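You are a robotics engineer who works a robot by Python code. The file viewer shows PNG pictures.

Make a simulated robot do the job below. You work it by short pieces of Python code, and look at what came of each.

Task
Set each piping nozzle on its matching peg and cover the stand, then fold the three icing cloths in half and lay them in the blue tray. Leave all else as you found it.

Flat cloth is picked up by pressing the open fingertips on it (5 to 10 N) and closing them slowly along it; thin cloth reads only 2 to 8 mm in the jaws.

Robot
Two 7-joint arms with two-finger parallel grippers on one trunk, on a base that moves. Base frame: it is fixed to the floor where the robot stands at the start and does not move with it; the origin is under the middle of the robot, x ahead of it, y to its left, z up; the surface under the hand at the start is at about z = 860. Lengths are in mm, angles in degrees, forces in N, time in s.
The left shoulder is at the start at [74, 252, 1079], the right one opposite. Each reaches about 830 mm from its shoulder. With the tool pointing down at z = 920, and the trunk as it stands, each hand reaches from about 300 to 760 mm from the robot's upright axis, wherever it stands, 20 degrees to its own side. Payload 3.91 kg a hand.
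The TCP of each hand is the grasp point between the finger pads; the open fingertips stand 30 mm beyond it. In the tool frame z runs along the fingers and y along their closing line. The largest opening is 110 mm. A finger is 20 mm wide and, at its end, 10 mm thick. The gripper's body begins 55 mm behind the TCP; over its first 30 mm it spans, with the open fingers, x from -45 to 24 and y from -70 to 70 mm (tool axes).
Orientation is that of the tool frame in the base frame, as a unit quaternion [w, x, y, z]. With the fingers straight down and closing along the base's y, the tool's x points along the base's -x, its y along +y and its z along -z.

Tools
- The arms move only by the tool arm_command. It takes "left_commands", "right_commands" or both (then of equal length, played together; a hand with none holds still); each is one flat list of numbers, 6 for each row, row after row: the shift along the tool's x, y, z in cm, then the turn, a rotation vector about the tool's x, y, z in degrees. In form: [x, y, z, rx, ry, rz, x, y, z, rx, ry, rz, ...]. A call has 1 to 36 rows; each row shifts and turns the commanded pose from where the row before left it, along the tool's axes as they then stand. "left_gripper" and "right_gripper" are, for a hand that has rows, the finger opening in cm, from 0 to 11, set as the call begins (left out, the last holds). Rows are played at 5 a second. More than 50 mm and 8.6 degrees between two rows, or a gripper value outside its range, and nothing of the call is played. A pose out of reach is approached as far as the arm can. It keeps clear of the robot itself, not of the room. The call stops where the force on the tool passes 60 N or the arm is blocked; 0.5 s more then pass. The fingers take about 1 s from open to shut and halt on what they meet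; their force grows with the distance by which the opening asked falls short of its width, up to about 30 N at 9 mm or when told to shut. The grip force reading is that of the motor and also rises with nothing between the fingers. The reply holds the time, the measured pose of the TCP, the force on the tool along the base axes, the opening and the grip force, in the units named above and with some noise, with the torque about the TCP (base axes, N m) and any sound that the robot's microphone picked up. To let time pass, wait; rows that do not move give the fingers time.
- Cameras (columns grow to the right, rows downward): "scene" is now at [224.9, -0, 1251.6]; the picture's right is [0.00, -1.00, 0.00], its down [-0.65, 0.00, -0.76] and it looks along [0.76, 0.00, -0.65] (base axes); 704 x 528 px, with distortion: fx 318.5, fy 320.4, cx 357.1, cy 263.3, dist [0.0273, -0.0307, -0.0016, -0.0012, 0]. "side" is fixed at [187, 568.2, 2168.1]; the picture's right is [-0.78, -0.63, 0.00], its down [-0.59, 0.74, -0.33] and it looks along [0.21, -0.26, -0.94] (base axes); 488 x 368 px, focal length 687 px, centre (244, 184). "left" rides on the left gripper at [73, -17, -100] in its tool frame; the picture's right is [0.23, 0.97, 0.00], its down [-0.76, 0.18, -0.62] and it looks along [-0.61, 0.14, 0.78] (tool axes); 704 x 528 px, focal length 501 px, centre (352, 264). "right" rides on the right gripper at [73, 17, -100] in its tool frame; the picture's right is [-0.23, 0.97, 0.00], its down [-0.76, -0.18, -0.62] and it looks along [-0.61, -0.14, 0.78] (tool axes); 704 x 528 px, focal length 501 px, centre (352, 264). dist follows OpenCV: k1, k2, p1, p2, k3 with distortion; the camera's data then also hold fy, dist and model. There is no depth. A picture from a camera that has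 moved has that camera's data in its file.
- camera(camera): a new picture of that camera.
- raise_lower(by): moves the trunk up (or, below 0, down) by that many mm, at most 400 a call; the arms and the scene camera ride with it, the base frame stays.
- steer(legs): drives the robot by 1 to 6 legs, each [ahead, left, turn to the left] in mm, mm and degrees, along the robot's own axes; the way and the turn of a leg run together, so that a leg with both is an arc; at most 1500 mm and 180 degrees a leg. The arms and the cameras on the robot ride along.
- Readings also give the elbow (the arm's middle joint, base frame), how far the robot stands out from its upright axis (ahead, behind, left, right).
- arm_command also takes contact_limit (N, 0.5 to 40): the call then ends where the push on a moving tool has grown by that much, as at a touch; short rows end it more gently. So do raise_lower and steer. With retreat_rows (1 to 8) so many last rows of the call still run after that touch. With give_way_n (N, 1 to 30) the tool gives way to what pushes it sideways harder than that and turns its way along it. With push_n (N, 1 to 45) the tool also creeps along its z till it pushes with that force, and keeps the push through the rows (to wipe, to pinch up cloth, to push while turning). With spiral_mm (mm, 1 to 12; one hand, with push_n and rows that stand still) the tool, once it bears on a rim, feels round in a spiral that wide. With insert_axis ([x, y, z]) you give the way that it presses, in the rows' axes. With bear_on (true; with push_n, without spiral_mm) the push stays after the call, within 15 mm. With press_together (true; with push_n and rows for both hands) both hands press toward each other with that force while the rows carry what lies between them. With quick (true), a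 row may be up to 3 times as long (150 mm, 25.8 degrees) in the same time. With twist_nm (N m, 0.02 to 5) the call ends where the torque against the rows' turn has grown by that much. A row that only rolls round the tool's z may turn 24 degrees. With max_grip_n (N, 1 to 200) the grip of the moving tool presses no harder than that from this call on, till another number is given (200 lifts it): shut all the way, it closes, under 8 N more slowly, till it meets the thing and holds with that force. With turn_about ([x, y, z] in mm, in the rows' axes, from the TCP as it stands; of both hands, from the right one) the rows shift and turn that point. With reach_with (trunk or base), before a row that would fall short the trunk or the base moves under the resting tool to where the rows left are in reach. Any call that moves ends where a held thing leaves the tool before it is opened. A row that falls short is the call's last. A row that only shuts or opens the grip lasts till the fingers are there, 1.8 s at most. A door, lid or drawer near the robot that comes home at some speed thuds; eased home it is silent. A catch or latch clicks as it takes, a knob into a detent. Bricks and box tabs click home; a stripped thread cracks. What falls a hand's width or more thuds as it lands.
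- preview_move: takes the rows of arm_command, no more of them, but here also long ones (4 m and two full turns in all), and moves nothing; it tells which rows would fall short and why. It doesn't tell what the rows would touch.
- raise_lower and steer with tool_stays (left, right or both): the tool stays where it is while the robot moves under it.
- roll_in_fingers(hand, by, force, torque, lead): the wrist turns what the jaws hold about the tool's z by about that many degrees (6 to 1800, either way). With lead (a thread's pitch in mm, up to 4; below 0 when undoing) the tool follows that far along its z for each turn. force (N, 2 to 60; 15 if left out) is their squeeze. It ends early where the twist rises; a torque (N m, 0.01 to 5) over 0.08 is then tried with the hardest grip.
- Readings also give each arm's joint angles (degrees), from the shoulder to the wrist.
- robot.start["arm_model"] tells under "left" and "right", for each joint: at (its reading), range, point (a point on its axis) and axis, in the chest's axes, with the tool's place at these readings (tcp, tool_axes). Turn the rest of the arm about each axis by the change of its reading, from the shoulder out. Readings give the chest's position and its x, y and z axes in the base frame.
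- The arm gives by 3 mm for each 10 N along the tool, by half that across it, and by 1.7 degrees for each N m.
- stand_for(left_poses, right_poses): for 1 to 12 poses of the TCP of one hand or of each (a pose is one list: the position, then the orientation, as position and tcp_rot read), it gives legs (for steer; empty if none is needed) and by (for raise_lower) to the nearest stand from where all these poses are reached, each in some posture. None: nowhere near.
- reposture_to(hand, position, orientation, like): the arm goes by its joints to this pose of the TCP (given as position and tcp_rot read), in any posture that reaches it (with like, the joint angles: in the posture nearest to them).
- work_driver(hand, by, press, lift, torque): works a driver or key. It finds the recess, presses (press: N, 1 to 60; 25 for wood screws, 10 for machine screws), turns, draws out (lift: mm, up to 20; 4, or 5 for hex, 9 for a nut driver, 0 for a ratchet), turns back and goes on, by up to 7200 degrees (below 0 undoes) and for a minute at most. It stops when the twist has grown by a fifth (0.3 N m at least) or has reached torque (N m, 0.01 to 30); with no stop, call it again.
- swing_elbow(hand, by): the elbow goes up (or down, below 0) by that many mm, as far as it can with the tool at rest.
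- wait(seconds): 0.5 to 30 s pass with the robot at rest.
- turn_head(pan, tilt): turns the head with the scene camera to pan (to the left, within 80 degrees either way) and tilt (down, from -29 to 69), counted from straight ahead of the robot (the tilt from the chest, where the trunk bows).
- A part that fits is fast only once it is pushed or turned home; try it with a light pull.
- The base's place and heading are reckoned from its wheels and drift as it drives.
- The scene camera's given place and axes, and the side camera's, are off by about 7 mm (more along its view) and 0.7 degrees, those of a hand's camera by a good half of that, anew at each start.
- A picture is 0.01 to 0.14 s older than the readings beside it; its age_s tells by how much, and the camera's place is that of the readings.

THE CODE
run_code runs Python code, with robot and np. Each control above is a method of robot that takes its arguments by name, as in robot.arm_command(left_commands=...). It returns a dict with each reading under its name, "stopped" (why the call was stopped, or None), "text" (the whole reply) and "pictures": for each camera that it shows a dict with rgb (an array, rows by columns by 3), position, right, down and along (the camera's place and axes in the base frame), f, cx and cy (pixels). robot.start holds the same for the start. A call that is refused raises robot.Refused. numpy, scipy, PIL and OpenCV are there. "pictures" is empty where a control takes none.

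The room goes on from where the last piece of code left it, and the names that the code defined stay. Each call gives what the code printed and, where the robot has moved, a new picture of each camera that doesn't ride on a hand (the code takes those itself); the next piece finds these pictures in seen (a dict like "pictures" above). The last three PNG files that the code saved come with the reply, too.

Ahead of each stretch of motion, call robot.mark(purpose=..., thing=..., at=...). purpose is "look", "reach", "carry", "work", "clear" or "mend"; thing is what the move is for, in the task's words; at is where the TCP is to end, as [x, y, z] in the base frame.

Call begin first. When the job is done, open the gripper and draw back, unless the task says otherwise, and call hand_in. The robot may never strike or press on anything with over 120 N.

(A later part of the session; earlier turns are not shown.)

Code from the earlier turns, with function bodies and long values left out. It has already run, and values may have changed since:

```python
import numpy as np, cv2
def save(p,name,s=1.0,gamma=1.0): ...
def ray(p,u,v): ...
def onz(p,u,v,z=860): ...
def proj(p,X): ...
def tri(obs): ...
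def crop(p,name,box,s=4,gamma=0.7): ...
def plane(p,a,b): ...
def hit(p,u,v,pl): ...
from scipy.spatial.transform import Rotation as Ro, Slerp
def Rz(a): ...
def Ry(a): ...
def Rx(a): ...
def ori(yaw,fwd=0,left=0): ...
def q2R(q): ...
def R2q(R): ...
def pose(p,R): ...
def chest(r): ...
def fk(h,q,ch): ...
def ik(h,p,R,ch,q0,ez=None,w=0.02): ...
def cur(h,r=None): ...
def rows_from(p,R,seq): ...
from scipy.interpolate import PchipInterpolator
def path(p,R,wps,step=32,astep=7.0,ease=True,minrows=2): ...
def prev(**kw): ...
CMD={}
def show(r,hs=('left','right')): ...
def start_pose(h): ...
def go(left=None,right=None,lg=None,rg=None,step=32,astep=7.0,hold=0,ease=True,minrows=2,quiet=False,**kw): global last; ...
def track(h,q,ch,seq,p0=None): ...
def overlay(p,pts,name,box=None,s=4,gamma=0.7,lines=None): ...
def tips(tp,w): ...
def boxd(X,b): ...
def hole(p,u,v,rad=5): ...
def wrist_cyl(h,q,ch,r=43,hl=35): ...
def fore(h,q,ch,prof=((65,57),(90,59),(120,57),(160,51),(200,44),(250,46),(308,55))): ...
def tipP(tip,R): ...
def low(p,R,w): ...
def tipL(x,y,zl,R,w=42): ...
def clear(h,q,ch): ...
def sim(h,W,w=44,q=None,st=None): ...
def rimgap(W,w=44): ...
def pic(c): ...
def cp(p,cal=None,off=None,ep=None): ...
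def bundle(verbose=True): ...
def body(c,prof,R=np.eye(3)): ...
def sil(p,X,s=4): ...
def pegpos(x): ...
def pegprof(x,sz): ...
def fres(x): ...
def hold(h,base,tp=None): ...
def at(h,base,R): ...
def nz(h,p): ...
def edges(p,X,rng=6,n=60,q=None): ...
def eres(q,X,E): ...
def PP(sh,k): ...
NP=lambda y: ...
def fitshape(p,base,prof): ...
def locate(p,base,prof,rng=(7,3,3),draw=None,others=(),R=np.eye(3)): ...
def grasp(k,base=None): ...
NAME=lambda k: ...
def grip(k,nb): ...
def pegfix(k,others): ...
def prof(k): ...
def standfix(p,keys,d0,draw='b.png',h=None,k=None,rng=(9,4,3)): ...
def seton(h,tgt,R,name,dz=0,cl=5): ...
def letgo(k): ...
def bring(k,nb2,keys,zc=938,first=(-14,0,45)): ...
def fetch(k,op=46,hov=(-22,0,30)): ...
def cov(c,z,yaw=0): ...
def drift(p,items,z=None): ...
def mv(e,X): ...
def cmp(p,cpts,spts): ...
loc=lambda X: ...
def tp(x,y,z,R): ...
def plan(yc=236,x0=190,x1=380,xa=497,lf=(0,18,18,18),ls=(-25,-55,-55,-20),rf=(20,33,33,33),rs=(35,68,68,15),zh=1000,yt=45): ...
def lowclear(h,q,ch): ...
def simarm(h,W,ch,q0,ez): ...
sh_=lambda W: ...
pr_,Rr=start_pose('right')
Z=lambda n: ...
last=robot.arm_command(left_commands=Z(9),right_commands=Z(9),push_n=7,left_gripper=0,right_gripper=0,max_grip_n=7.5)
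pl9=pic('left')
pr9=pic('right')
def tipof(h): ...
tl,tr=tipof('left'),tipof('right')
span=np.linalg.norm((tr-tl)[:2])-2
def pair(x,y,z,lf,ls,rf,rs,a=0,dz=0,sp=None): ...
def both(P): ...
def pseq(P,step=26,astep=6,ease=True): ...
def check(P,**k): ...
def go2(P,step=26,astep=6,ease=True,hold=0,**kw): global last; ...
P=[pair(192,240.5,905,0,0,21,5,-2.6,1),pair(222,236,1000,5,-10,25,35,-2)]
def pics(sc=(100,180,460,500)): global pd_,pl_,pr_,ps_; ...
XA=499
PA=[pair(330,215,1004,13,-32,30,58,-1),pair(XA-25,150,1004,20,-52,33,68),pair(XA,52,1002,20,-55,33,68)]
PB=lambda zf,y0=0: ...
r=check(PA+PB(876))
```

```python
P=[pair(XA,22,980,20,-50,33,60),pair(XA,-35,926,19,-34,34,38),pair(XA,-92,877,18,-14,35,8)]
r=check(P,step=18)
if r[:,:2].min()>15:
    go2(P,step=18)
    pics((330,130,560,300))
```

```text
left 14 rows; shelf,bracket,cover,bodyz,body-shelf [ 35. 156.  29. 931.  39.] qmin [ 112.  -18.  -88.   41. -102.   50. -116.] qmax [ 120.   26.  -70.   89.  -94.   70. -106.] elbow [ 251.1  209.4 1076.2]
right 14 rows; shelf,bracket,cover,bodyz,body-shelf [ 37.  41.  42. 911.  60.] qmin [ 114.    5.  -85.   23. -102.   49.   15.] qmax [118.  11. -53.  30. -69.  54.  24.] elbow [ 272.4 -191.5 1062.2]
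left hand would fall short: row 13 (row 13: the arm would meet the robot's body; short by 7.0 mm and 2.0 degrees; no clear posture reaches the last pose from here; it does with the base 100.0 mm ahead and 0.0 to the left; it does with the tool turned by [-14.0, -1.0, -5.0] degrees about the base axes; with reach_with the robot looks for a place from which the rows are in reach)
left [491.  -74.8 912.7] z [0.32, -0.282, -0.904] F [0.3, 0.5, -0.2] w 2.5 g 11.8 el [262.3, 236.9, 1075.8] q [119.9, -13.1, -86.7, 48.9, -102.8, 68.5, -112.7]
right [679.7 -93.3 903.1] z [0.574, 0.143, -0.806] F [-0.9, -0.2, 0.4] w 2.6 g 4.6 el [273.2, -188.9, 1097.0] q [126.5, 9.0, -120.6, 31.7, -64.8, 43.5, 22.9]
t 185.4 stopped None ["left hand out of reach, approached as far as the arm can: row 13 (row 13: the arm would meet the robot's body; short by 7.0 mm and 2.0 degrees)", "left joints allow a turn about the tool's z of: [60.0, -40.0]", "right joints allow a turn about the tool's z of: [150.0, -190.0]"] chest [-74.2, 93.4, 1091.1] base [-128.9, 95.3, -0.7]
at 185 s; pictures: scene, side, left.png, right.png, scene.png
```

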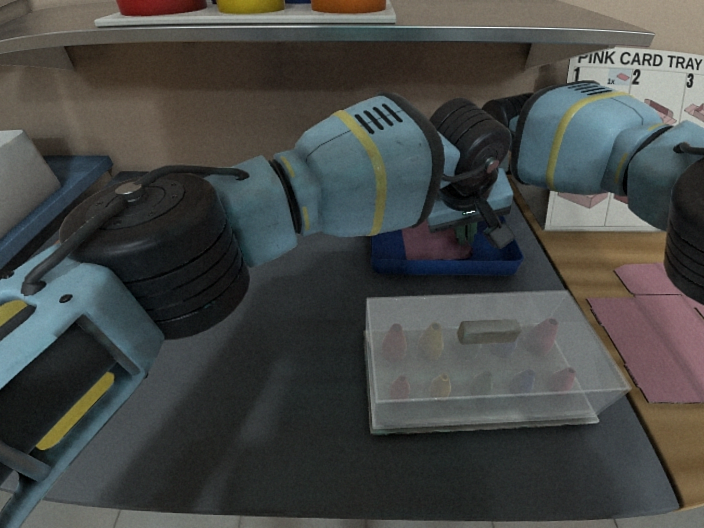

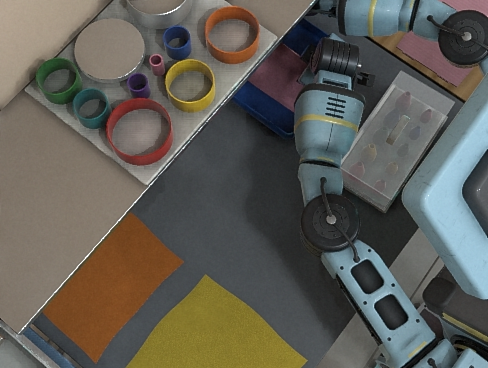

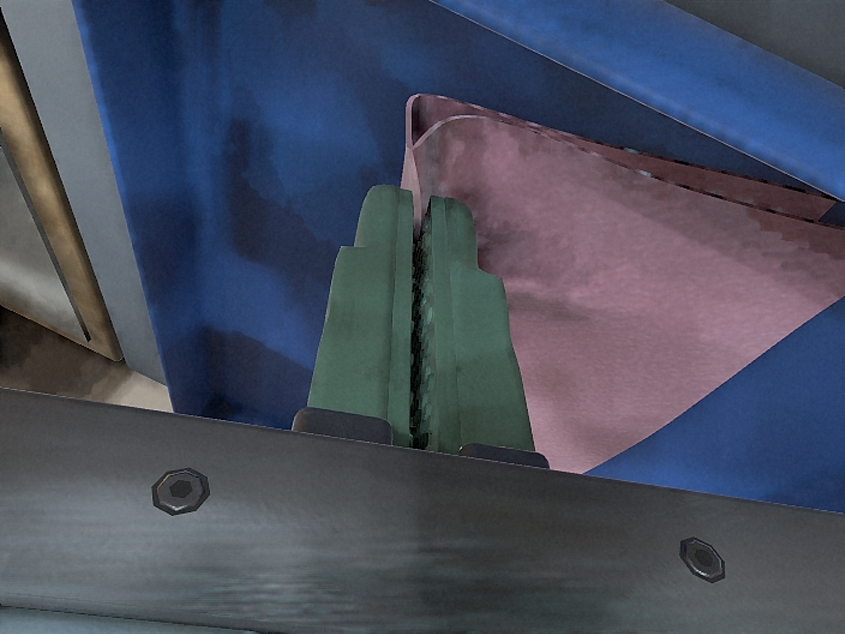

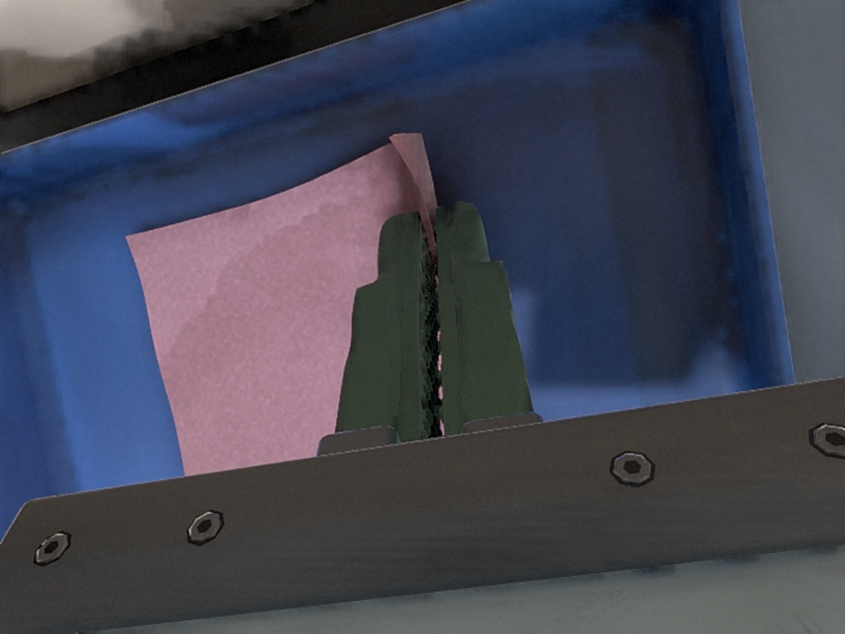

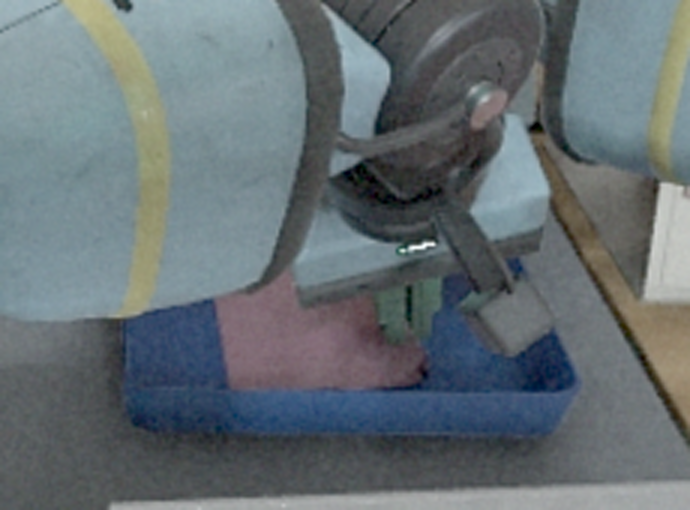

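```python
CMD.clear();print(tipof('left'),tipof('right'))
print('box left',[onz(cp(ps_),u,v,z) for u,v,z in[(22,130,1000),(60,185,900),(112,158,890)]])
def pr2(l,r): return (tipP(l[:3],ori(*l[3:])),tipP(r[:3],ori(*r[3:])))
P1_=[pr2((500,-106,884,0,19,-25),(696,-114,881,180,35,3)),pr2((497,-112,905,0,20,-30),(680,-120,899,180,37,3))]
P2_=[pr2((455,-30,950,15,20,-30),(590,-115,925,180,38,5)),pr2((370,200,950,50,10,-12),(490,-95,970,180,32,8)),pr2((289,426,900,90,0,0),(450,-70,985,180,26,5))]
r=check(P1_+P2_,step=34,astep=7)
```

```text
[500.6 -83.3 885.6] [696.9 -89.  878.9]
box left [array([ 683.7,  746.8, 1000. ]), array([649.7, 707.8, 900. ]), array([784.1, 680.7, 890. ])]
left 21 rows; shelf,bracket,cover,bodyz,body-shelf [ 56. 172.  27. 920.  81.] qmin [ 117.  -13.  -86.   49. -105.   60. -112.] qmax [123.  72. -78. 124. -86.  96. -37.] elbow [  80.7  650.8 1083.2]
right 21 rows; shelf,bracket,cover,bodyz,body-shelf [  7.  17.  89. 913.  19.] qmin [ 127.    9. -141.   32.  -89.   33.   23.] qmax [ 169.   30. -122.  107.  -66.   48.   69.] elbow [ 157.4 -298.2 1293. ]
every row is in reach
at 185 s; pictures: scene, side
```

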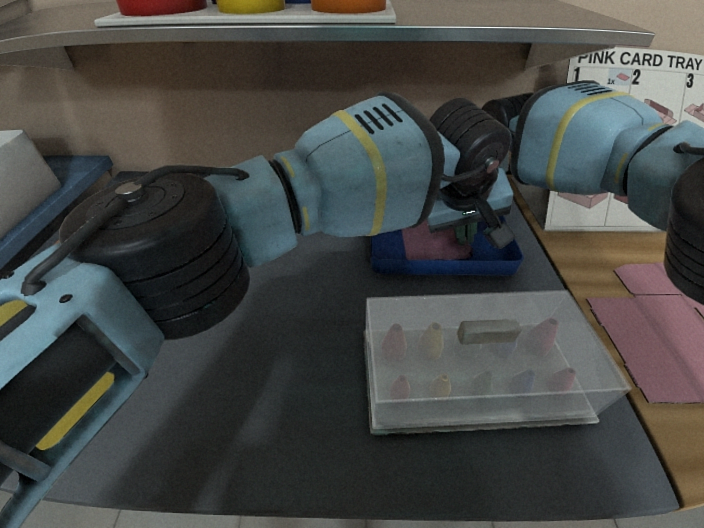

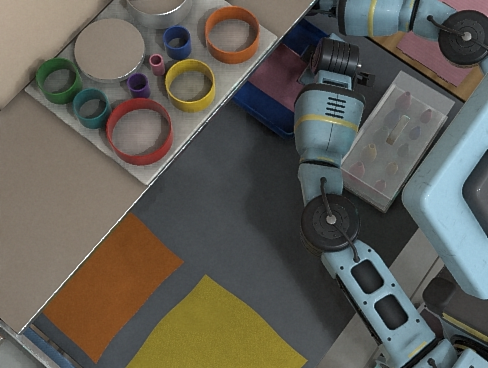

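```python
robot.mark(purpose='clear',thing='pink icing cloth',at=[450,-70,1000])
last=robot.swing_elbow(hand='right',by=-42);show(last,['right'])
r=check(P1_+P2_,step=34,astep=7)
if r[:,:2].min()>15:
    last=robot.arm_command(left_commands=Z(1),right_commands=Z(1),left_gripper=1.8,right_gripper=1.8)
    go2(P1_,step=12,astep=5)
    pics((330,130,560,300))
```

```text
right [679.5 -92.9 902.6] z [0.573, 0.145, -0.807] F [-0.9, -0.6, 0.2] w 2.6 g 4.9 el [271.8, -196.0, 1058.0] q [116.3, 10.8, -80.1, 31.6, -104.1, 54.6, 24.2]
t 187.2 stopped None [] chest [-74.2, 93.3, 1091.0] base [-128.9, 95.3, -0.7]
left 21 rows; shelf,bracket,cover,bodyz,body-shelf [ 56. 172.  27. 920.  81.] qmin [ 117.  -13.  -86.   49. -105.   60. -112.] qmax [124.  72. -78. 124. -86.  96. -37.] elbow [  80.6  650.7 1083.2]
right 21 rows; shelf,bracket,cover,bodyz,body-shelf [ 24.  41.  62. 913.  19.] qmin [ 117.   11.  -86.   32. -117.   55.   24.] qmax [ 129.   44.  -81.  107. -103.   86.   67.] elbow [ 209.  -353.1 1121.2]
every row is in reach
left [487.5 -97.8 929.5] z [0.335, -0.476, -0.813] F [-0.5, 0.3, -0.3] w 18.5 g 0.0 el [268.1, 258.0, 1064.9] q [117.8, -9.3, -83.3, 55.6, -103.8, 59.2, -107.9]
right [ 661.9 -121.4  923.2] z [0.6, 0.035, -0.799] F [-0.4, -0.6, -0.3] w 17.6 g 0.1 el [262.9, -246.0, 1070.0] q [118.7, 19.6, -85.3, 48.3, -111.4, 58.3, 34.1]
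t 189.4 stopped None ["left joints allow a turn about the tool's z of: [60.0, -50.0]", "right joints allow a turn about the tool's z of: [140.0, -200.0]"] chest [-74.3, 93.2, 1091.0] base [-128.9, 95.3, -0.7]
at 189 s; pictures: scene, side, left.png, right.png, scene.png
```

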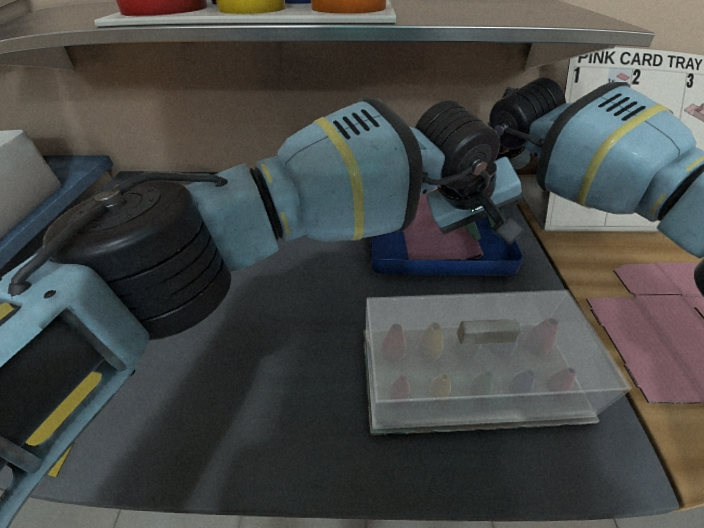

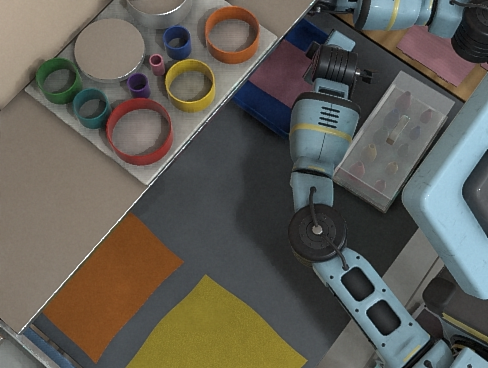

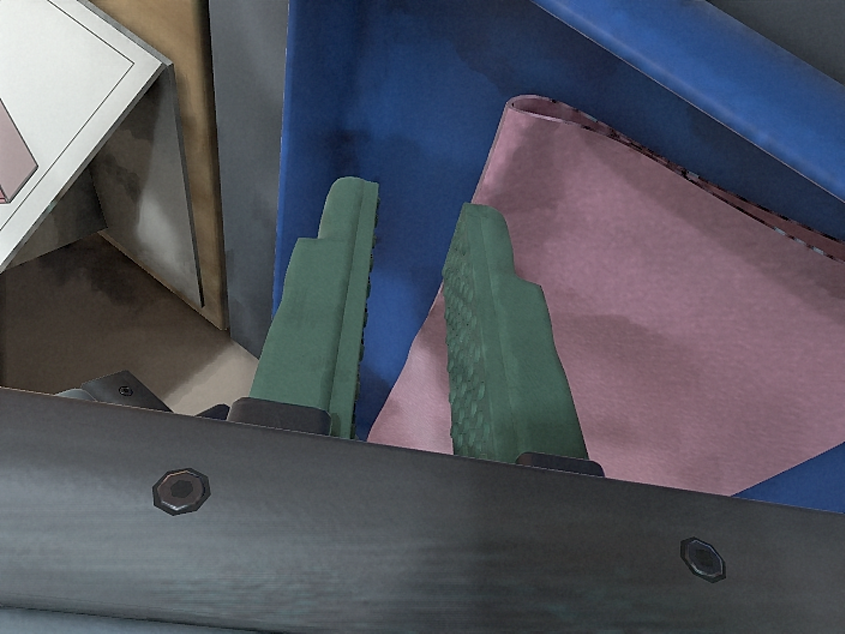

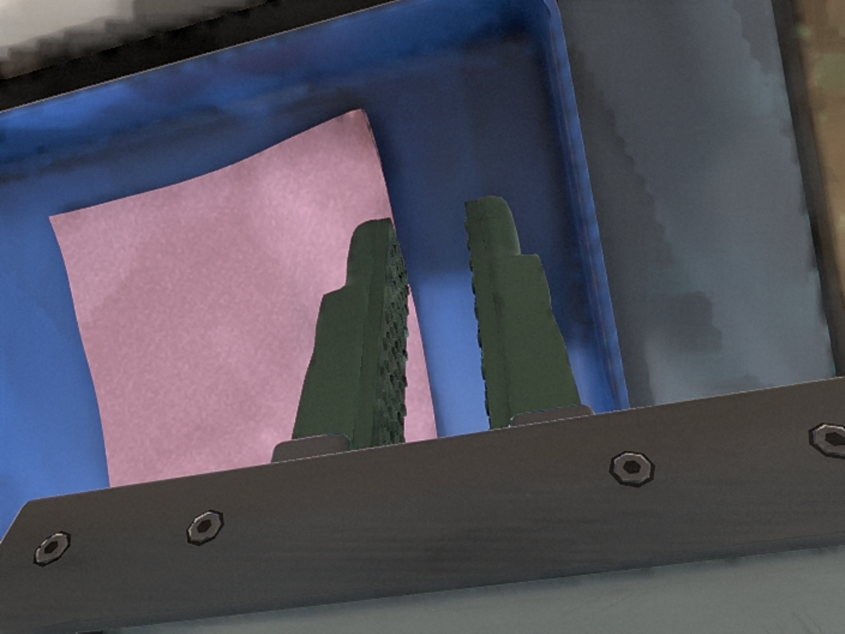

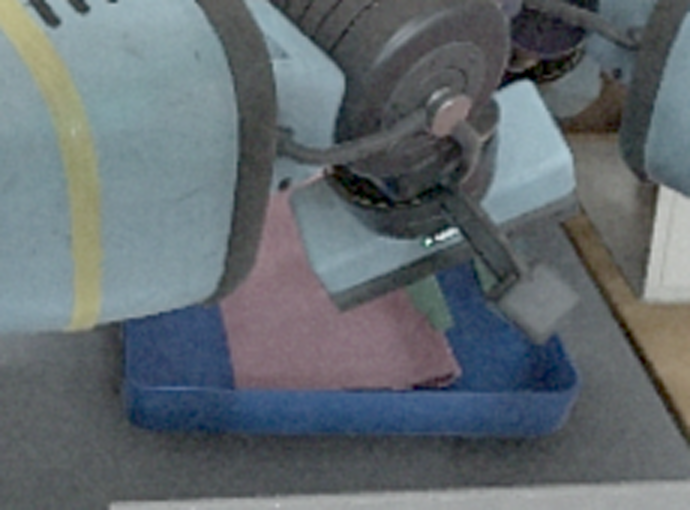

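```python
P2_=[pr2((480,-85,945,5,20,-28),(610,-118,917,180,39,4)),pr2((425,60,965,30,16,-20),(530,-108,948,180,37,7)),pr2((360,240,950,58,8,-9),(480,-90,975,180,31,8)),pr2((289,426,895,90,0,0),(450,-70,985,180,26,5))]
r=check(P2_,step=36,astep=7)
if r[:,:2].min()>15:
    robot.mark(purpose='reach',thing='yellow icing cloth',at=[289,426,891])
    go2(P2_,step=36,astep=7,left_gripper=11,right_gripper=5)
    pics((330,130,560,300))
```

```text
left 20 rows; shelf,bracket,cover,bodyz,body-shelf [ 51. 184.  31. 942.  69.] qmin [ 119.   -9.  -83.   58. -104.   60. -105.] qmax [124.  72. -78. 124. -85.  96. -37.] elbow [  80.1  650.8 1082. ]
right 20 rows; shelf,bracket,cover,bodyz,body-shelf [ 29.  45.  89. 939.  20.] qmin [ 119.   23.  -87.   56. -118.   59.   38.] qmax [ 129.   44.  -82.  107. -103.   86.   67.] elbow [ 208.9 -353.1 1121.7]
every row is in reach
left [290.5 427.4 923.8] z [-0.0, -0.003, -1.0] F [-0.4, 0.3, 0.0] w 110.0 g 0.0 el [79.9, 650.8, 1083.9] q [120.3, 72.1, -83.1, 123.6, -86.6, 95.3, -37.9]
right [ 437.2  -71.9 1012.6] z [0.443, 0.075, -0.894] F [-0.6, -0.4, -0.1] w 49.6 g 0.1 el [210.1, -352.0, 1123.0] q [128.8, 39.8, -82.3, 106.5, -102.9, 85.8, 67.5]
t 193.8 stopped None ["left joints allow a turn about the tool's z of: [130.0, -210.0]", "right joints allow a turn about the tool's z of: [110.0, -240.0]"] chest [-74.5, 93.4, 1092.0] base [-128.9, 95.3, -0.7]
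at 194 s; pictures: scene, side, left.png, right.png, scene.png
```

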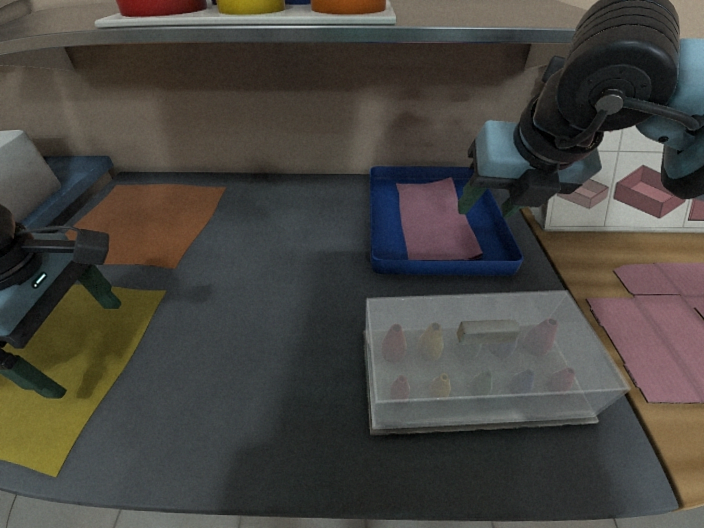

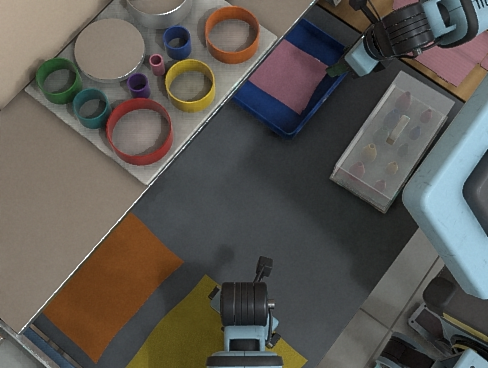

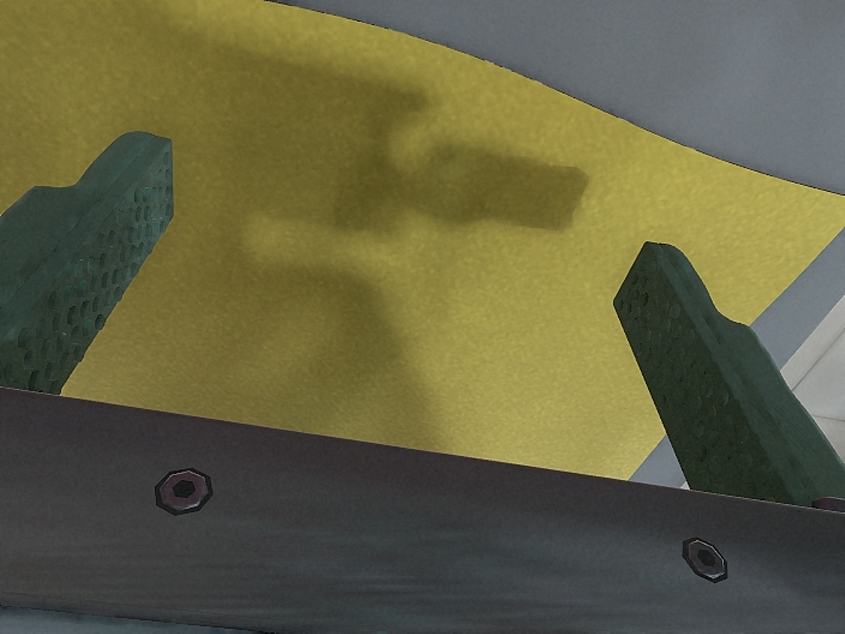

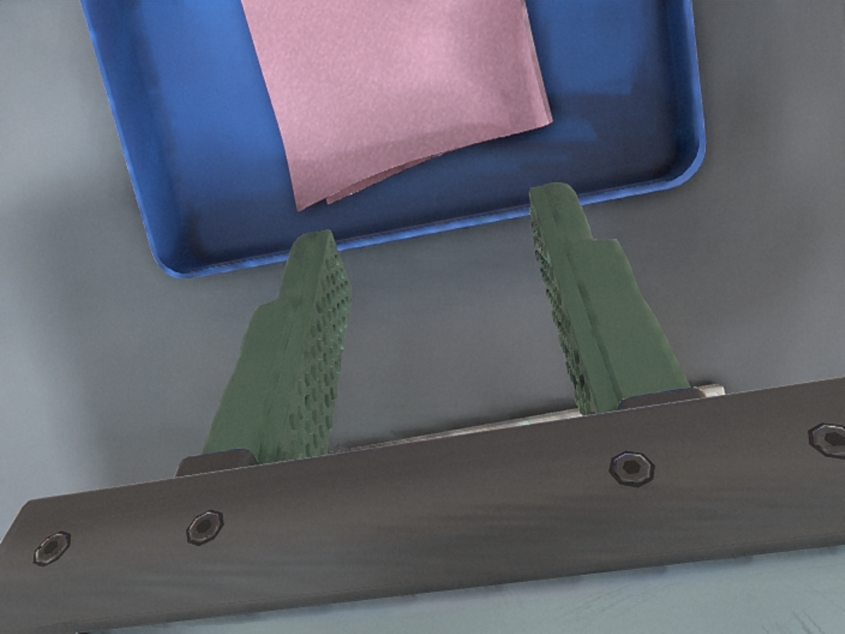

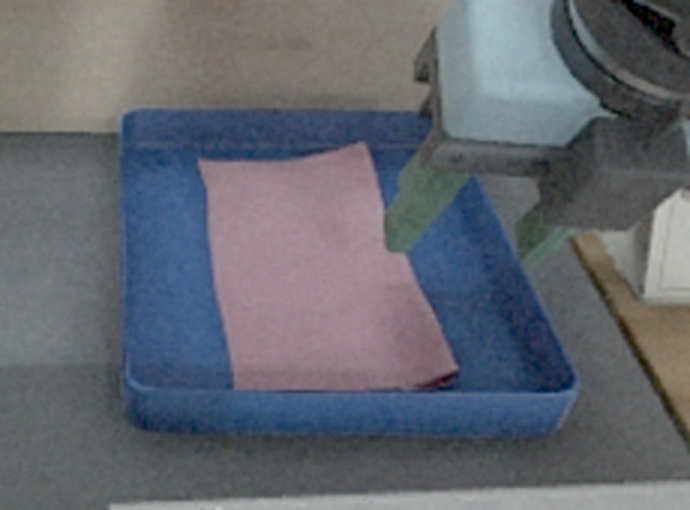

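```python
R90=ori(90-1.5)
go(left=[tipP([285,424,864],R90)],step=14)
robot.mark(purpose='work',thing='yellow icing cloth',at=[292,142,891])
def slide(dv,n,push=5,yaw=0):
    global last
    p,R=cur('left');v=np.ones(n);v[0]=.3;v[1]=.7;v[-1]=.35;v[-2]=.75;t=np.r_[0,0,0,np.cumsum(v)/v.sum()]
    seq=[(p+np.array(dv)*k,Rz(yaw*k)@R) for k in t]
    last=robot.arm_command(left_commands=rows_from(p,R,seq),push_n=push);CMD.pop('left',None);show(last,['left'])
slide([7,-282,0],16)
pics((60,230,420,510))
```

```text
left [286.8 424.8 893.1] z [-0.001, -0.001, -1.0] F [-0.4, 0.4, -0.2] w 110.0 g 0.1 el [78.1, 651.9, 1074.0] q [116.6, 72.4, -84.6, 124.7, -90.3, 91.7, -38.9]
t 195.3 stopped None ["left joints allow a turn about the tool's z of: [130.0, -210.0]"] chest [-74.5, 93.4, 1092.0] base [-128.9, 95.3, -0.7]
left [294.  143.9 889.6] z [-0.001, 0.001, -1.0] F [-0.9, 4.7, 5.3] w 110.0 g 0.0 el [262.0, 448.9, 1051.0] q [114.9, 23.9, -83.7, 113.2, -93.6, 95.8, -2.1]
t 199.5 stopped None ["left joints allow a turn about the tool's z of: [170.0, -170.0]"] chest [-74.8, 93.7, 1092.0] base [-128.9, 95.3, -0.7]
at 200 s; pictures: scene, side, left.png, right.png, scene.png
```

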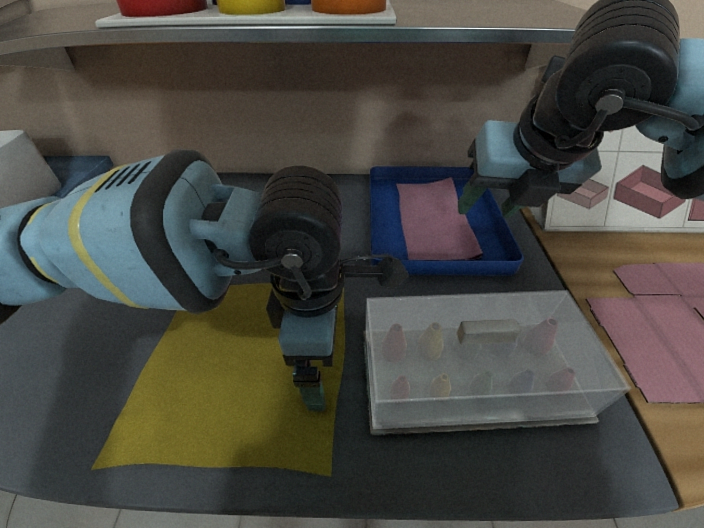

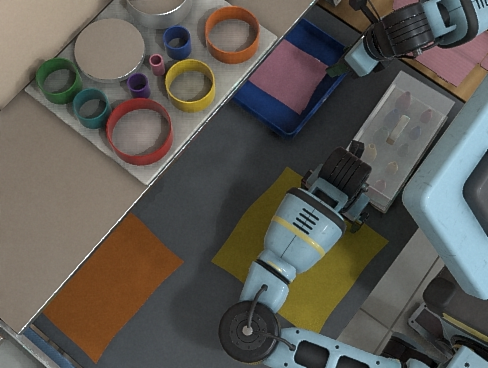

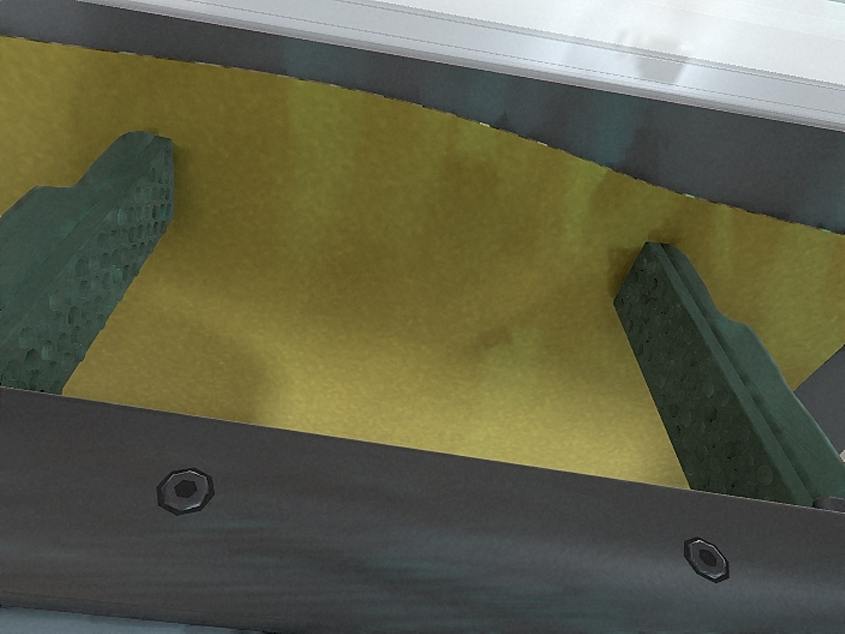

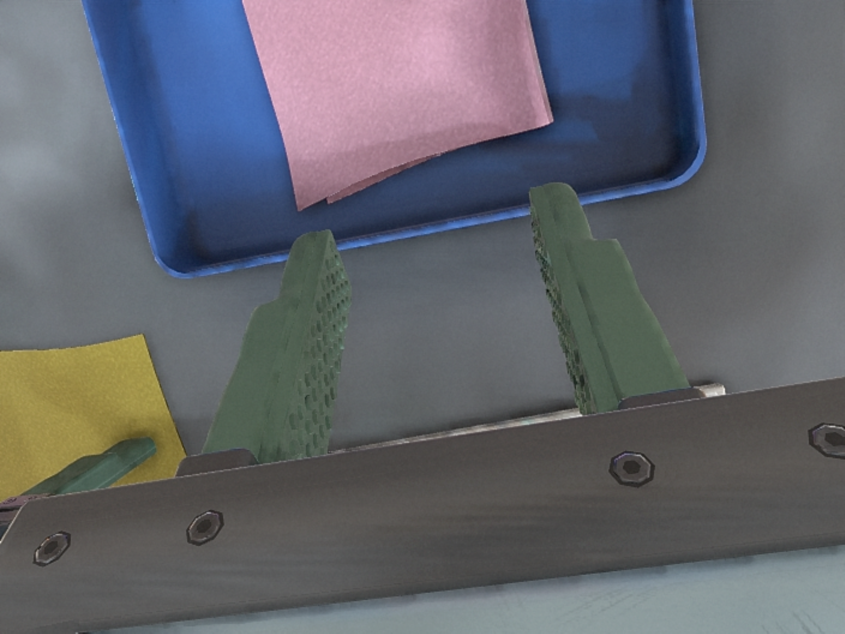

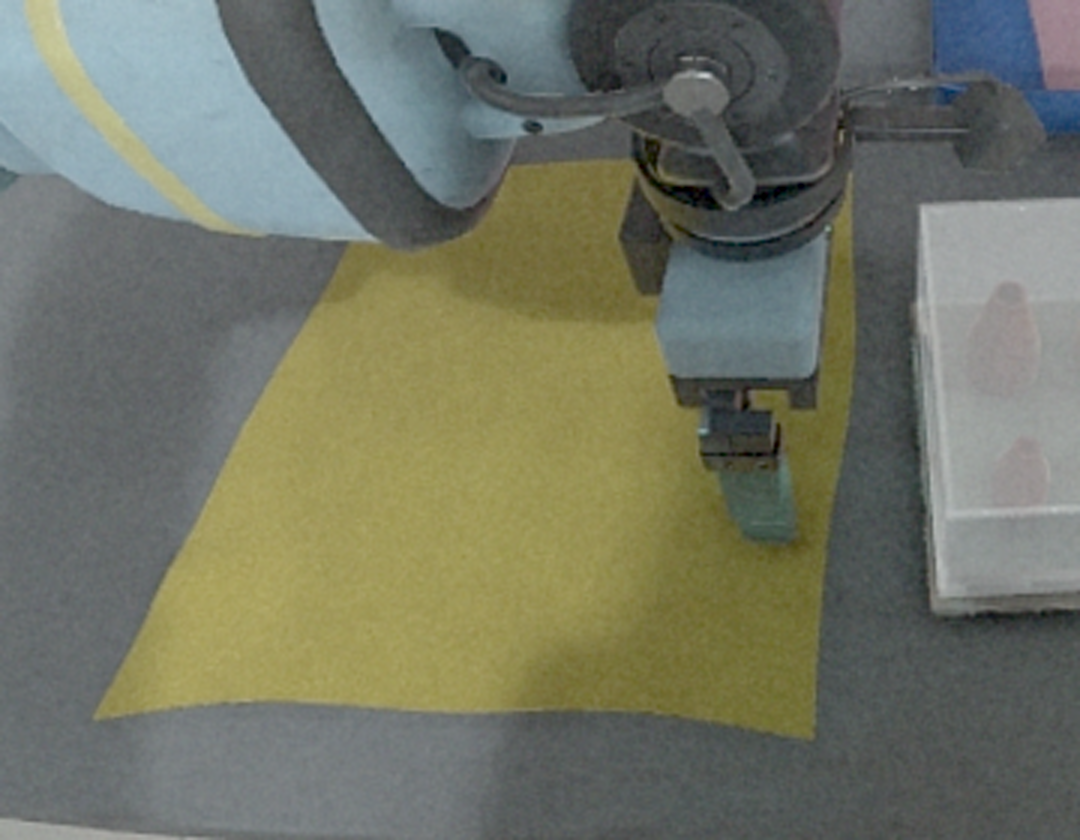

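```python
def corners(p,col,guess,z=861.5,win=5):
    "refine cloth corners (guess: list of px) as the extreme points of the colour mask"
    im=cv2.resize(cv2.GaussianBlur(p['rgb'].astype(np.float32),(0,0),.6),None,fx=4,fy=4,interpolation=cv2.INTER_CUBIC)
    m=((im[:,:,0]-im[:,:,2])/(im.sum(2)+1))>col
    c=np.mean(guess,0);out=[]
    for g in np.array(guess,float):
        x0,y0=((g-win)*4).astype(int);yy,xx=np.nonzero(m[y0:y0+8*win,x0:x0+8*win]);P=(np.stack([xx+x0,yy+y0],1)+.5)/4
        d=(g-c)/np.linalg.norm(g-c);out.append(onz(cp(p),*P[np.argmax(P@d)],z))
    return np.array(out)
Cy=corners(pd_,.13,[(212,261),(287,167),(388,241),(315,336)]);print(Cy)
print([onz(cp(ps_),60+u/3,230+v/3,861.5) for u,v in[(95,719),(814,740),(852,172),(855,330),(240,432),(345,245)]],onz(cp(pr_),144/1.2,335/1.2,861.5))
```

```text
[[417.3 373.7 861.5]
 [420.4 127.1 861.5]
 [172.2 126.8 861.5]
 [173.5 353.7 861.5]]
[array([167.8, 371.1, 861.5]), array([168.6, 123.7, 861.5]), array([419.9, 123.1, 861.5]), array([325.6, 117.2, 861.5]), array([273.4, 371.2, 861.5]), array([369.5, 368. , 861.5])] [420.3 118.8 861.5]
at 200 s; pictures: none, as the robot has not moved
```

```python
def press_pinch(name,near):
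    global last
    robot.mark(purpose='work',thing=name,at=near)
    last=robot.arm_command(left_commands=Z(4),right_commands=Z(4),push_n=7);CMD.clear();show(last)
    assert min(last['left_ft_force'][2],last['right_ft_force'][2])>4
    last=robot.arm_command(left_commands=Z(5),right_commands=Z(5),push_n=7,left_gripper=0,right_gripper=0,max_grip_n=7.5);show(last)
robot.mark(purpose='reach',thing='yellow icing cloth',at=[200,247,891])
P=[pr2((292,146,882,84,0,0),(447,-62,988,180,26,5)),pr2((235,215,900,38,0,0),(420,90,985,180,22,2)),pr2((202,245,880,4,0,0),(397,232,905,180,20,0)),pr2((200,247,864,-.5,0,0),(395,243,868,179.5,20,0))]
r=check(P,step=30,astep=7)
st,out=pseq(P,30,7);print(np.array([np.linalg.norm(a[0]-b[0]) for a,b in zip(*out)]))
```

```text
left 17 rows; shelf,bracket,cover,bodyz,body-shelf [154. 251.  32. 949. 210.] qmin [112.  24. -83. 113. -92.  97. -84.] qmax [118.  44. -78. 141. -86.  99.  -4.] elbow [ 204.3  553.3 1045.9]
right 17 rows; shelf,bracket,cover,bodyz,body-shelf [ 95. 125.  64. 932.  33.] qmin [ 122.  -13.  -93.   72. -108.   85.   67.] qmax [ 131.   40.  -82.  106. -101.   92.   86.] elbow [ 258.6  -59.3 1088. ]
every row is in reach
[279.5 270.4 262.6 256.1 250.5 245.4 240.3 234.8 228.1 218.9 208.8 199.6 192.7 188.4 186.1 185.1 184.8]
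at 200 s; pictures: scene, side
```

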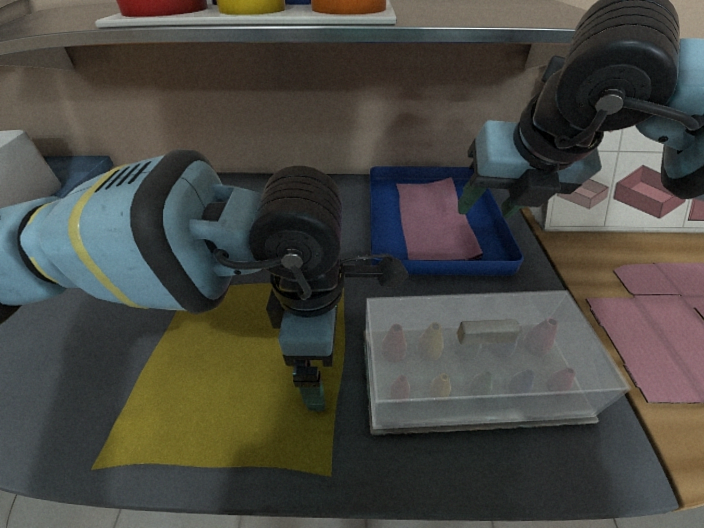

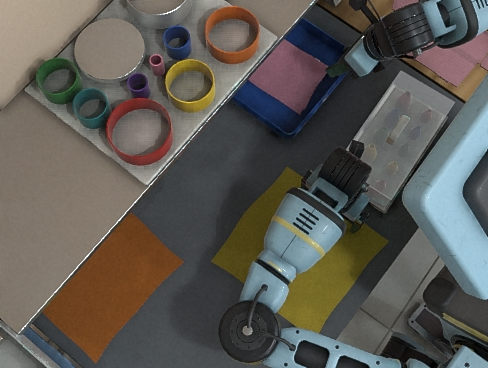

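```python
go2(P[:1],step=12,ease=False)
go2(P[1:],step=30,astep=7,left_gripper=5)
pics((60,230,420,510))
print('right cam far edge',[onz(cp(pr_),u,v,861.5) for u,v in[(352,100)]])
press_pinch('yellow icing cloth',[200,247,890])
pics((60,230,420,510))
```

```text
left [291.9 144.  909.8] z [-0.005, -0.007, -1.0] F [-0.2, 0.3, -0.4] w 110.0 g 0.2 el [261.9, 450.0, 1060.8] q [116.5, 24.0, -81.9, 113.7, -91.1, 97.0, -5.9]
right [ 434.4  -63.6 1015.3] z [0.441, 0.074, -0.894] F [-0.4, -0.7, 0.0] w 49.6 g 0.1 el [213.1, -346.9, 1125.0] q [129.1, 38.8, -82.2, 106.7, -102.8, 86.4, 68.6]
t 200.4 stopped None ["left joints allow a turn about the tool's z of: [160.0, -180.0]", "right joints allow a turn about the tool's z of: [110.0, -240.0]"] chest [-74.5, 93.3, 1092.0] base [-128.9, 95.3, -0.7]
left [200.5 247.6 894.7] z [0.0, 0.006, -1.0] F [-0.6, 0.3, -0.3] w 50.4 g 0.1 el [205.0, 552.0, 1042.0] q [111.4, 44.0, -79.0, 140.6, -91.2, 98.4, -84.1]
right [385.9 243.3 895.3] z [0.339, -0.005, -0.941] F [-0.9, 0.0, 0.0] w 49.6 g 0.1 el [259.0, -58.1, 1086.1] q [122.3, -13.1, -92.6, 71.4, -107.7, 85.9, 85.3]
t 204.1 stopped None ["left joints allow a turn about the tool's z of: [80.0, -250.0]", "right joints allow a turn about the tool's z of: [90.0, -70.0]"] chest [-74.1, 93.6, 1090.6] base [-128.9, 95.3, -0.7]
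right cam far edge [array([426.8, 240.6, 861.5])]
left [200.6 247.7 890. ] z [0.002, 0.006, -1.0] F [0.3, 1.3, 7.4] w 50.4 g 0.1 el [204.0, 552.9, 1039.1] q [110.7, 44.2, -79.5, 140.6, -92.3, 98.0, -84.3]
right [387.1 243.1 891. ] z [0.339, -0.007, -0.941] F [-2.6, -0.5, 6.9] w 49.6 g 0.1 el [257.9, -56.8, 1082.9] q [121.9, -13.2, -93.0, 70.9, -108.0, 85.6, 85.0]
t 205.2 stopped None ['left_mean force: [0.07, 0.96, 3.96]', 'right_mean force: [-1.49, -0.34, 2.99]', "left joints allow a turn about the tool's z of: [80.0, -250.0]", "right joints allow a turn about the tool's z of: [90.0, -80.0]"] chest [-74.6, 93.1, 1090.6] base [-128.9, 95.3, -0.7]
left [200.  247.5 890. ] z [0.006, 0.002, -1.0] F [-0.3, 0.3, 8.3] w 2.5 g 9.4 el [204.0, 552.9, 1039.1] q [110.6, 44.2, -79.3, 140.9, -92.5, 98.1, -84.2]
right [387.8 243.8 891.1] z [0.344, -0.006, -0.939] F [1.7, 2.6, 6.0] w 2.4 g 11.8 el [257.9, -56.8, 1082.9] q [121.9, -13.3, -93.0, 70.9, -108.3, 85.5, 85.4]
t 210.4 stopped None ['left_mean force: [0.35, 1.06, 7.39]', 'right_mean force: [-1.01, 0.09, 7.56]', "left joints allow a turn about the tool's z of: [80.0, -250.0]", "right joints allow a turn about the tool's z of: [90.0, -80.0]"] chest [-74.4, 93.2, 1090.6] base [-128.9, 95.3, -0.7]
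at 210 s; pictures: scene, side, left.png, right.png, scene.png
```

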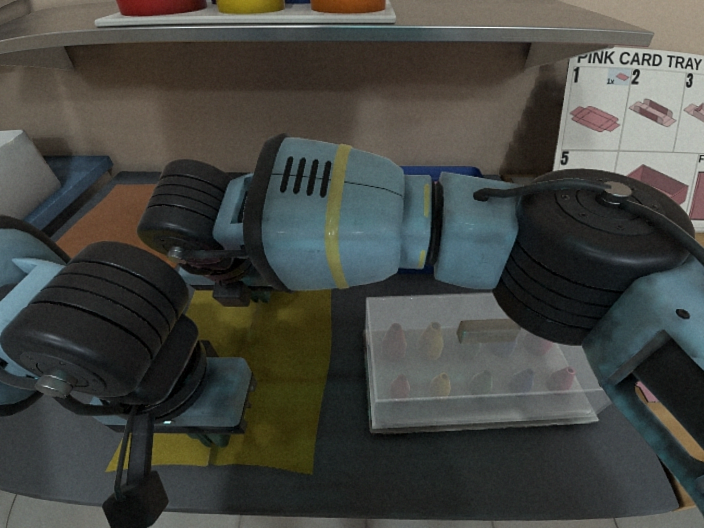

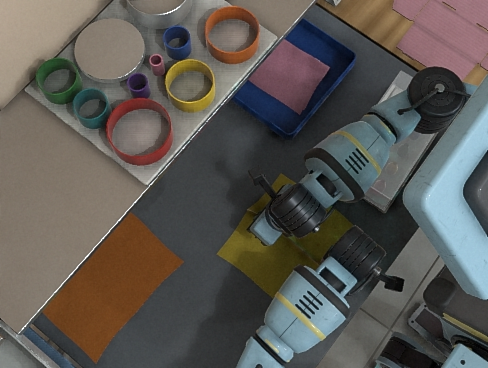

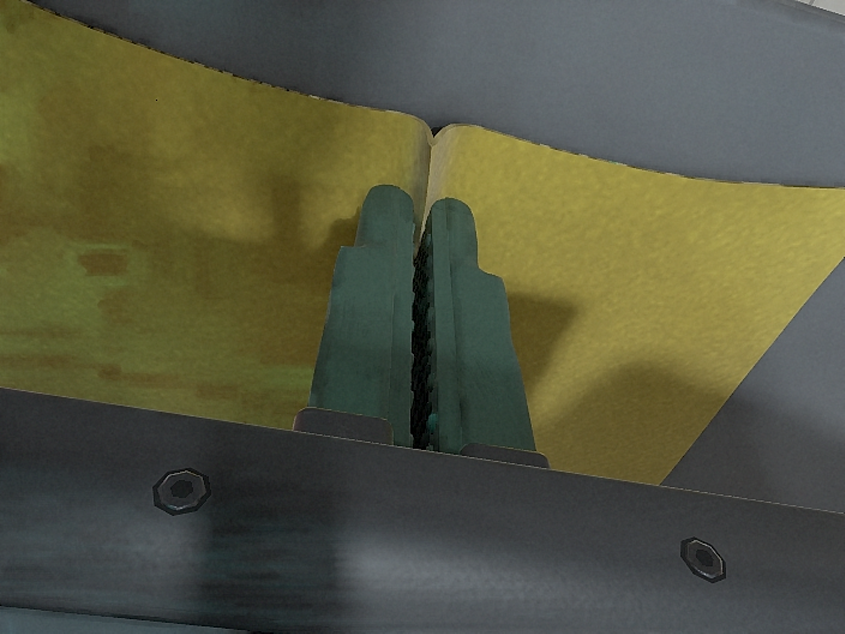

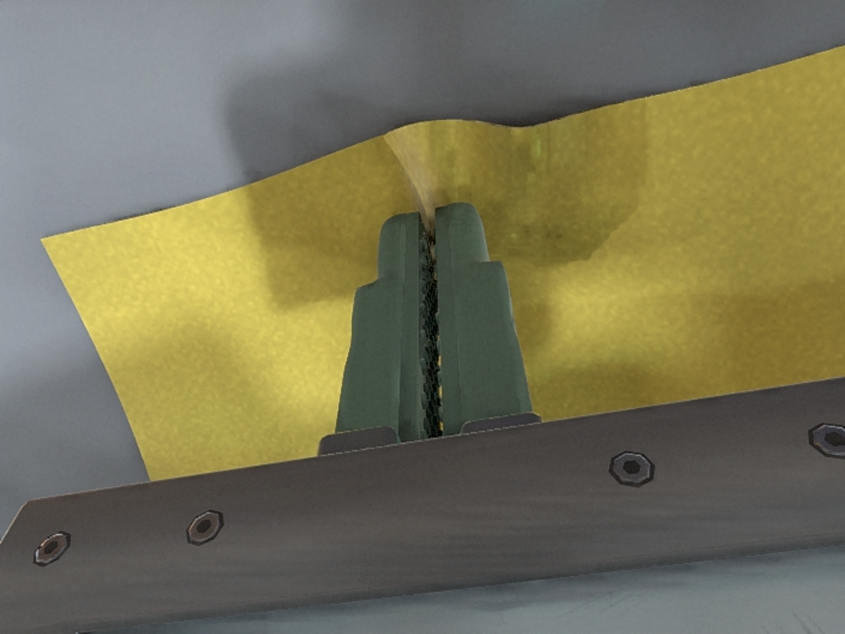

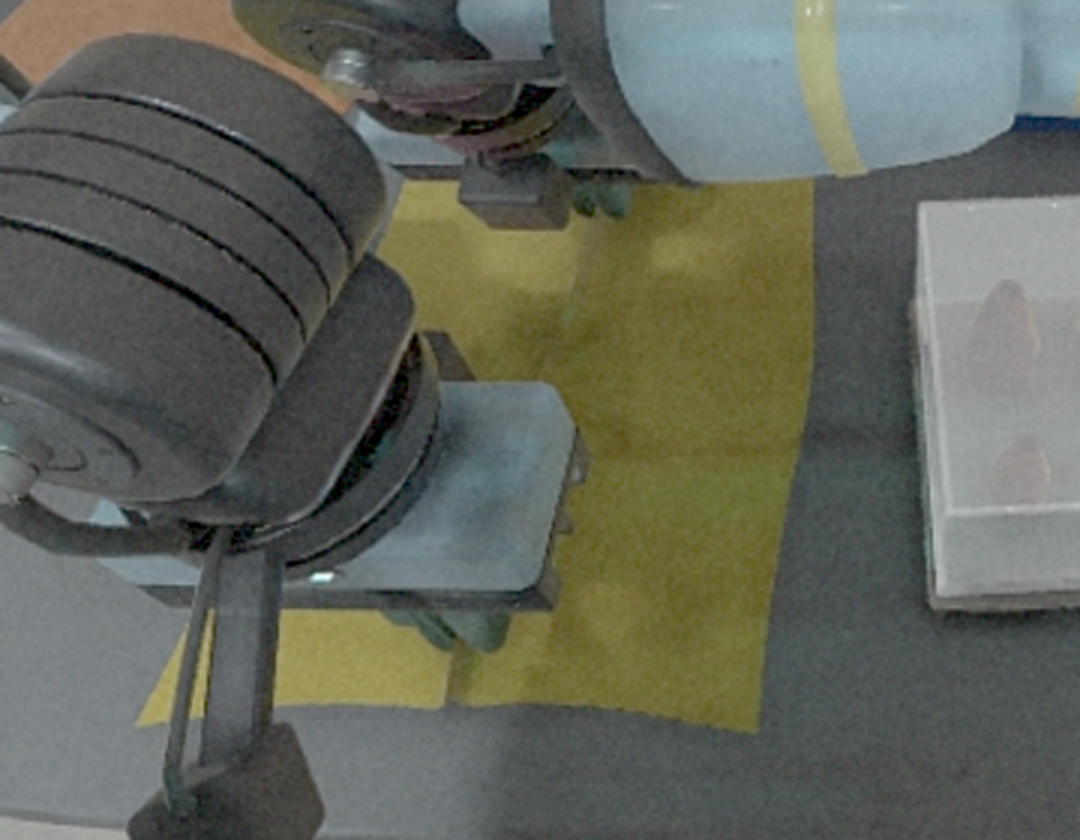

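```python
tl,tr=tipof('left'),tipof('right');span=np.linalg.norm((tr-tl)[:2])-2;print(tl,tr,span)
def planC(tl,zf,a0=-1):
    lift=[pair(tl[0]+1,tl[1],905,0,0,21,4,a0,1),pair(tl[0]+28,tl[1]-5,1000,5,-10,25,28,a0)]
    car=[pair(335,215,1005,13,-32,32,52,a0/2),pair(XA-25,150,1005,20,-52,36,66),pair(XA,52,1003,20,-55,37,66)]
    lay=[pair(XA,24,zf+103,20,-50,37,58),pair(XA,-30,zf+50,19,-37,37,38),pair(XA,-86,zf,19,-22,37,10)]
    return lift,car,lay
lift,car,lay=planC(tl,881)
r=check(lift+car+lay,step=26)
st,out=pseq(lift+car+lay,26)
for i,h in enumerate(('left','right')):
    o=track(h,last[h+'_joint angles'],chest(last),out[i]);print(np.array([[*clear(h,x[0],chest(last)),lowclear(h,x[0],chest(last))[0],x[0][3],x[1][3][2]] for x in o]).T.round().astype(int))
```

```text
[200.2 247.6 860. ] [398.1 243.6 862.9] 195.9915245609741
left 32 rows; shelf,bracket,cover,bodyz,body-shelf [ 33. 187.  27. 922.  32.] qmin [ 105.  -10.  -80.   54. -110.   55. -115.] qmax [123.  52. -58. 141. -72. 100. -84.] elbow [ 265.6  253.8 1051.5]
right 32 rows; shelf,bracket,cover,bodyz,body-shelf [ 18.  47.  20. 909.  13.] qmin [ 110.  -13.  -92.   37. -118.   36.   28.] qmax [127.  15. -52.  88. -82.  86.  94.] elbow [ 268.8 -211.1 1051.6]
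every row is in reach
[[ 232  224  219  218  219  221  219  214  202  187  170  149  125  102   80   63   54   47   40   35   33   34   37   39   42   45   49   53   56   60   62   63]
 [ 265  258  253  249  247  246  248  253  259  263  268  266  258  252  248  248  251  258  268  272  276  281  288  298  297  275  256  238  221  205  193  187]
 [  84   90  104  128  154  173  182  188  193  195  197  196  194  192  190  182  167  151  132  112   96   84   69   60   51   44   38   33   29   27   27   27]
 [ 141  140  140  139  137  136  135  133  131  127  124  120  116  111  107  103  101   98   95   93   90   88   86   83   80   76   73   69   65   60   56   54]
 [1045 1056 1070 1084 1096 1104 1103 1093 1083 1073 1062 1054 1047 1040 1033 1026 1019 1016 1015 1015 1015 1019 1023 1027 1031 1035 1038 1041 1044 1048 1050 1052]]
[[ 138  133  129  123  119  114  110  102   88   67   50   33   18   24   28   29   34   36   36   37   38   34   36   38   42   46   47   47   47   48   50   50]
 [ 217  210  198  183  171  162  157  158  164  166  160  151  143  134  127  121  117  109   93   77   66   56   53   49   47   47   47   49   54   57   59   61]
 [  64   73   81   86   94  100   96   88   80   67   54   47   43   38   31   26   22   20   22   24   28   37   42   46   49   52   54   56   57   58   58   58]
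 [  72   74   77   81   83   86   88   88   87   85   82   77   71   64   56   49   43   41   38   37   37   39   39   39   39   39   39   39   39   39   38   38]
 [1088 1096 1105 1112 1117 1117 1108 1096 1081 1067 1052 1046 1042 1040 1037 1035 1033 1033 1034 1034 1032 1034 1036 1038 1040 1041 1044 1046 1048 1050 1051 1052]]
at 210 s; pictures: scene, side
```

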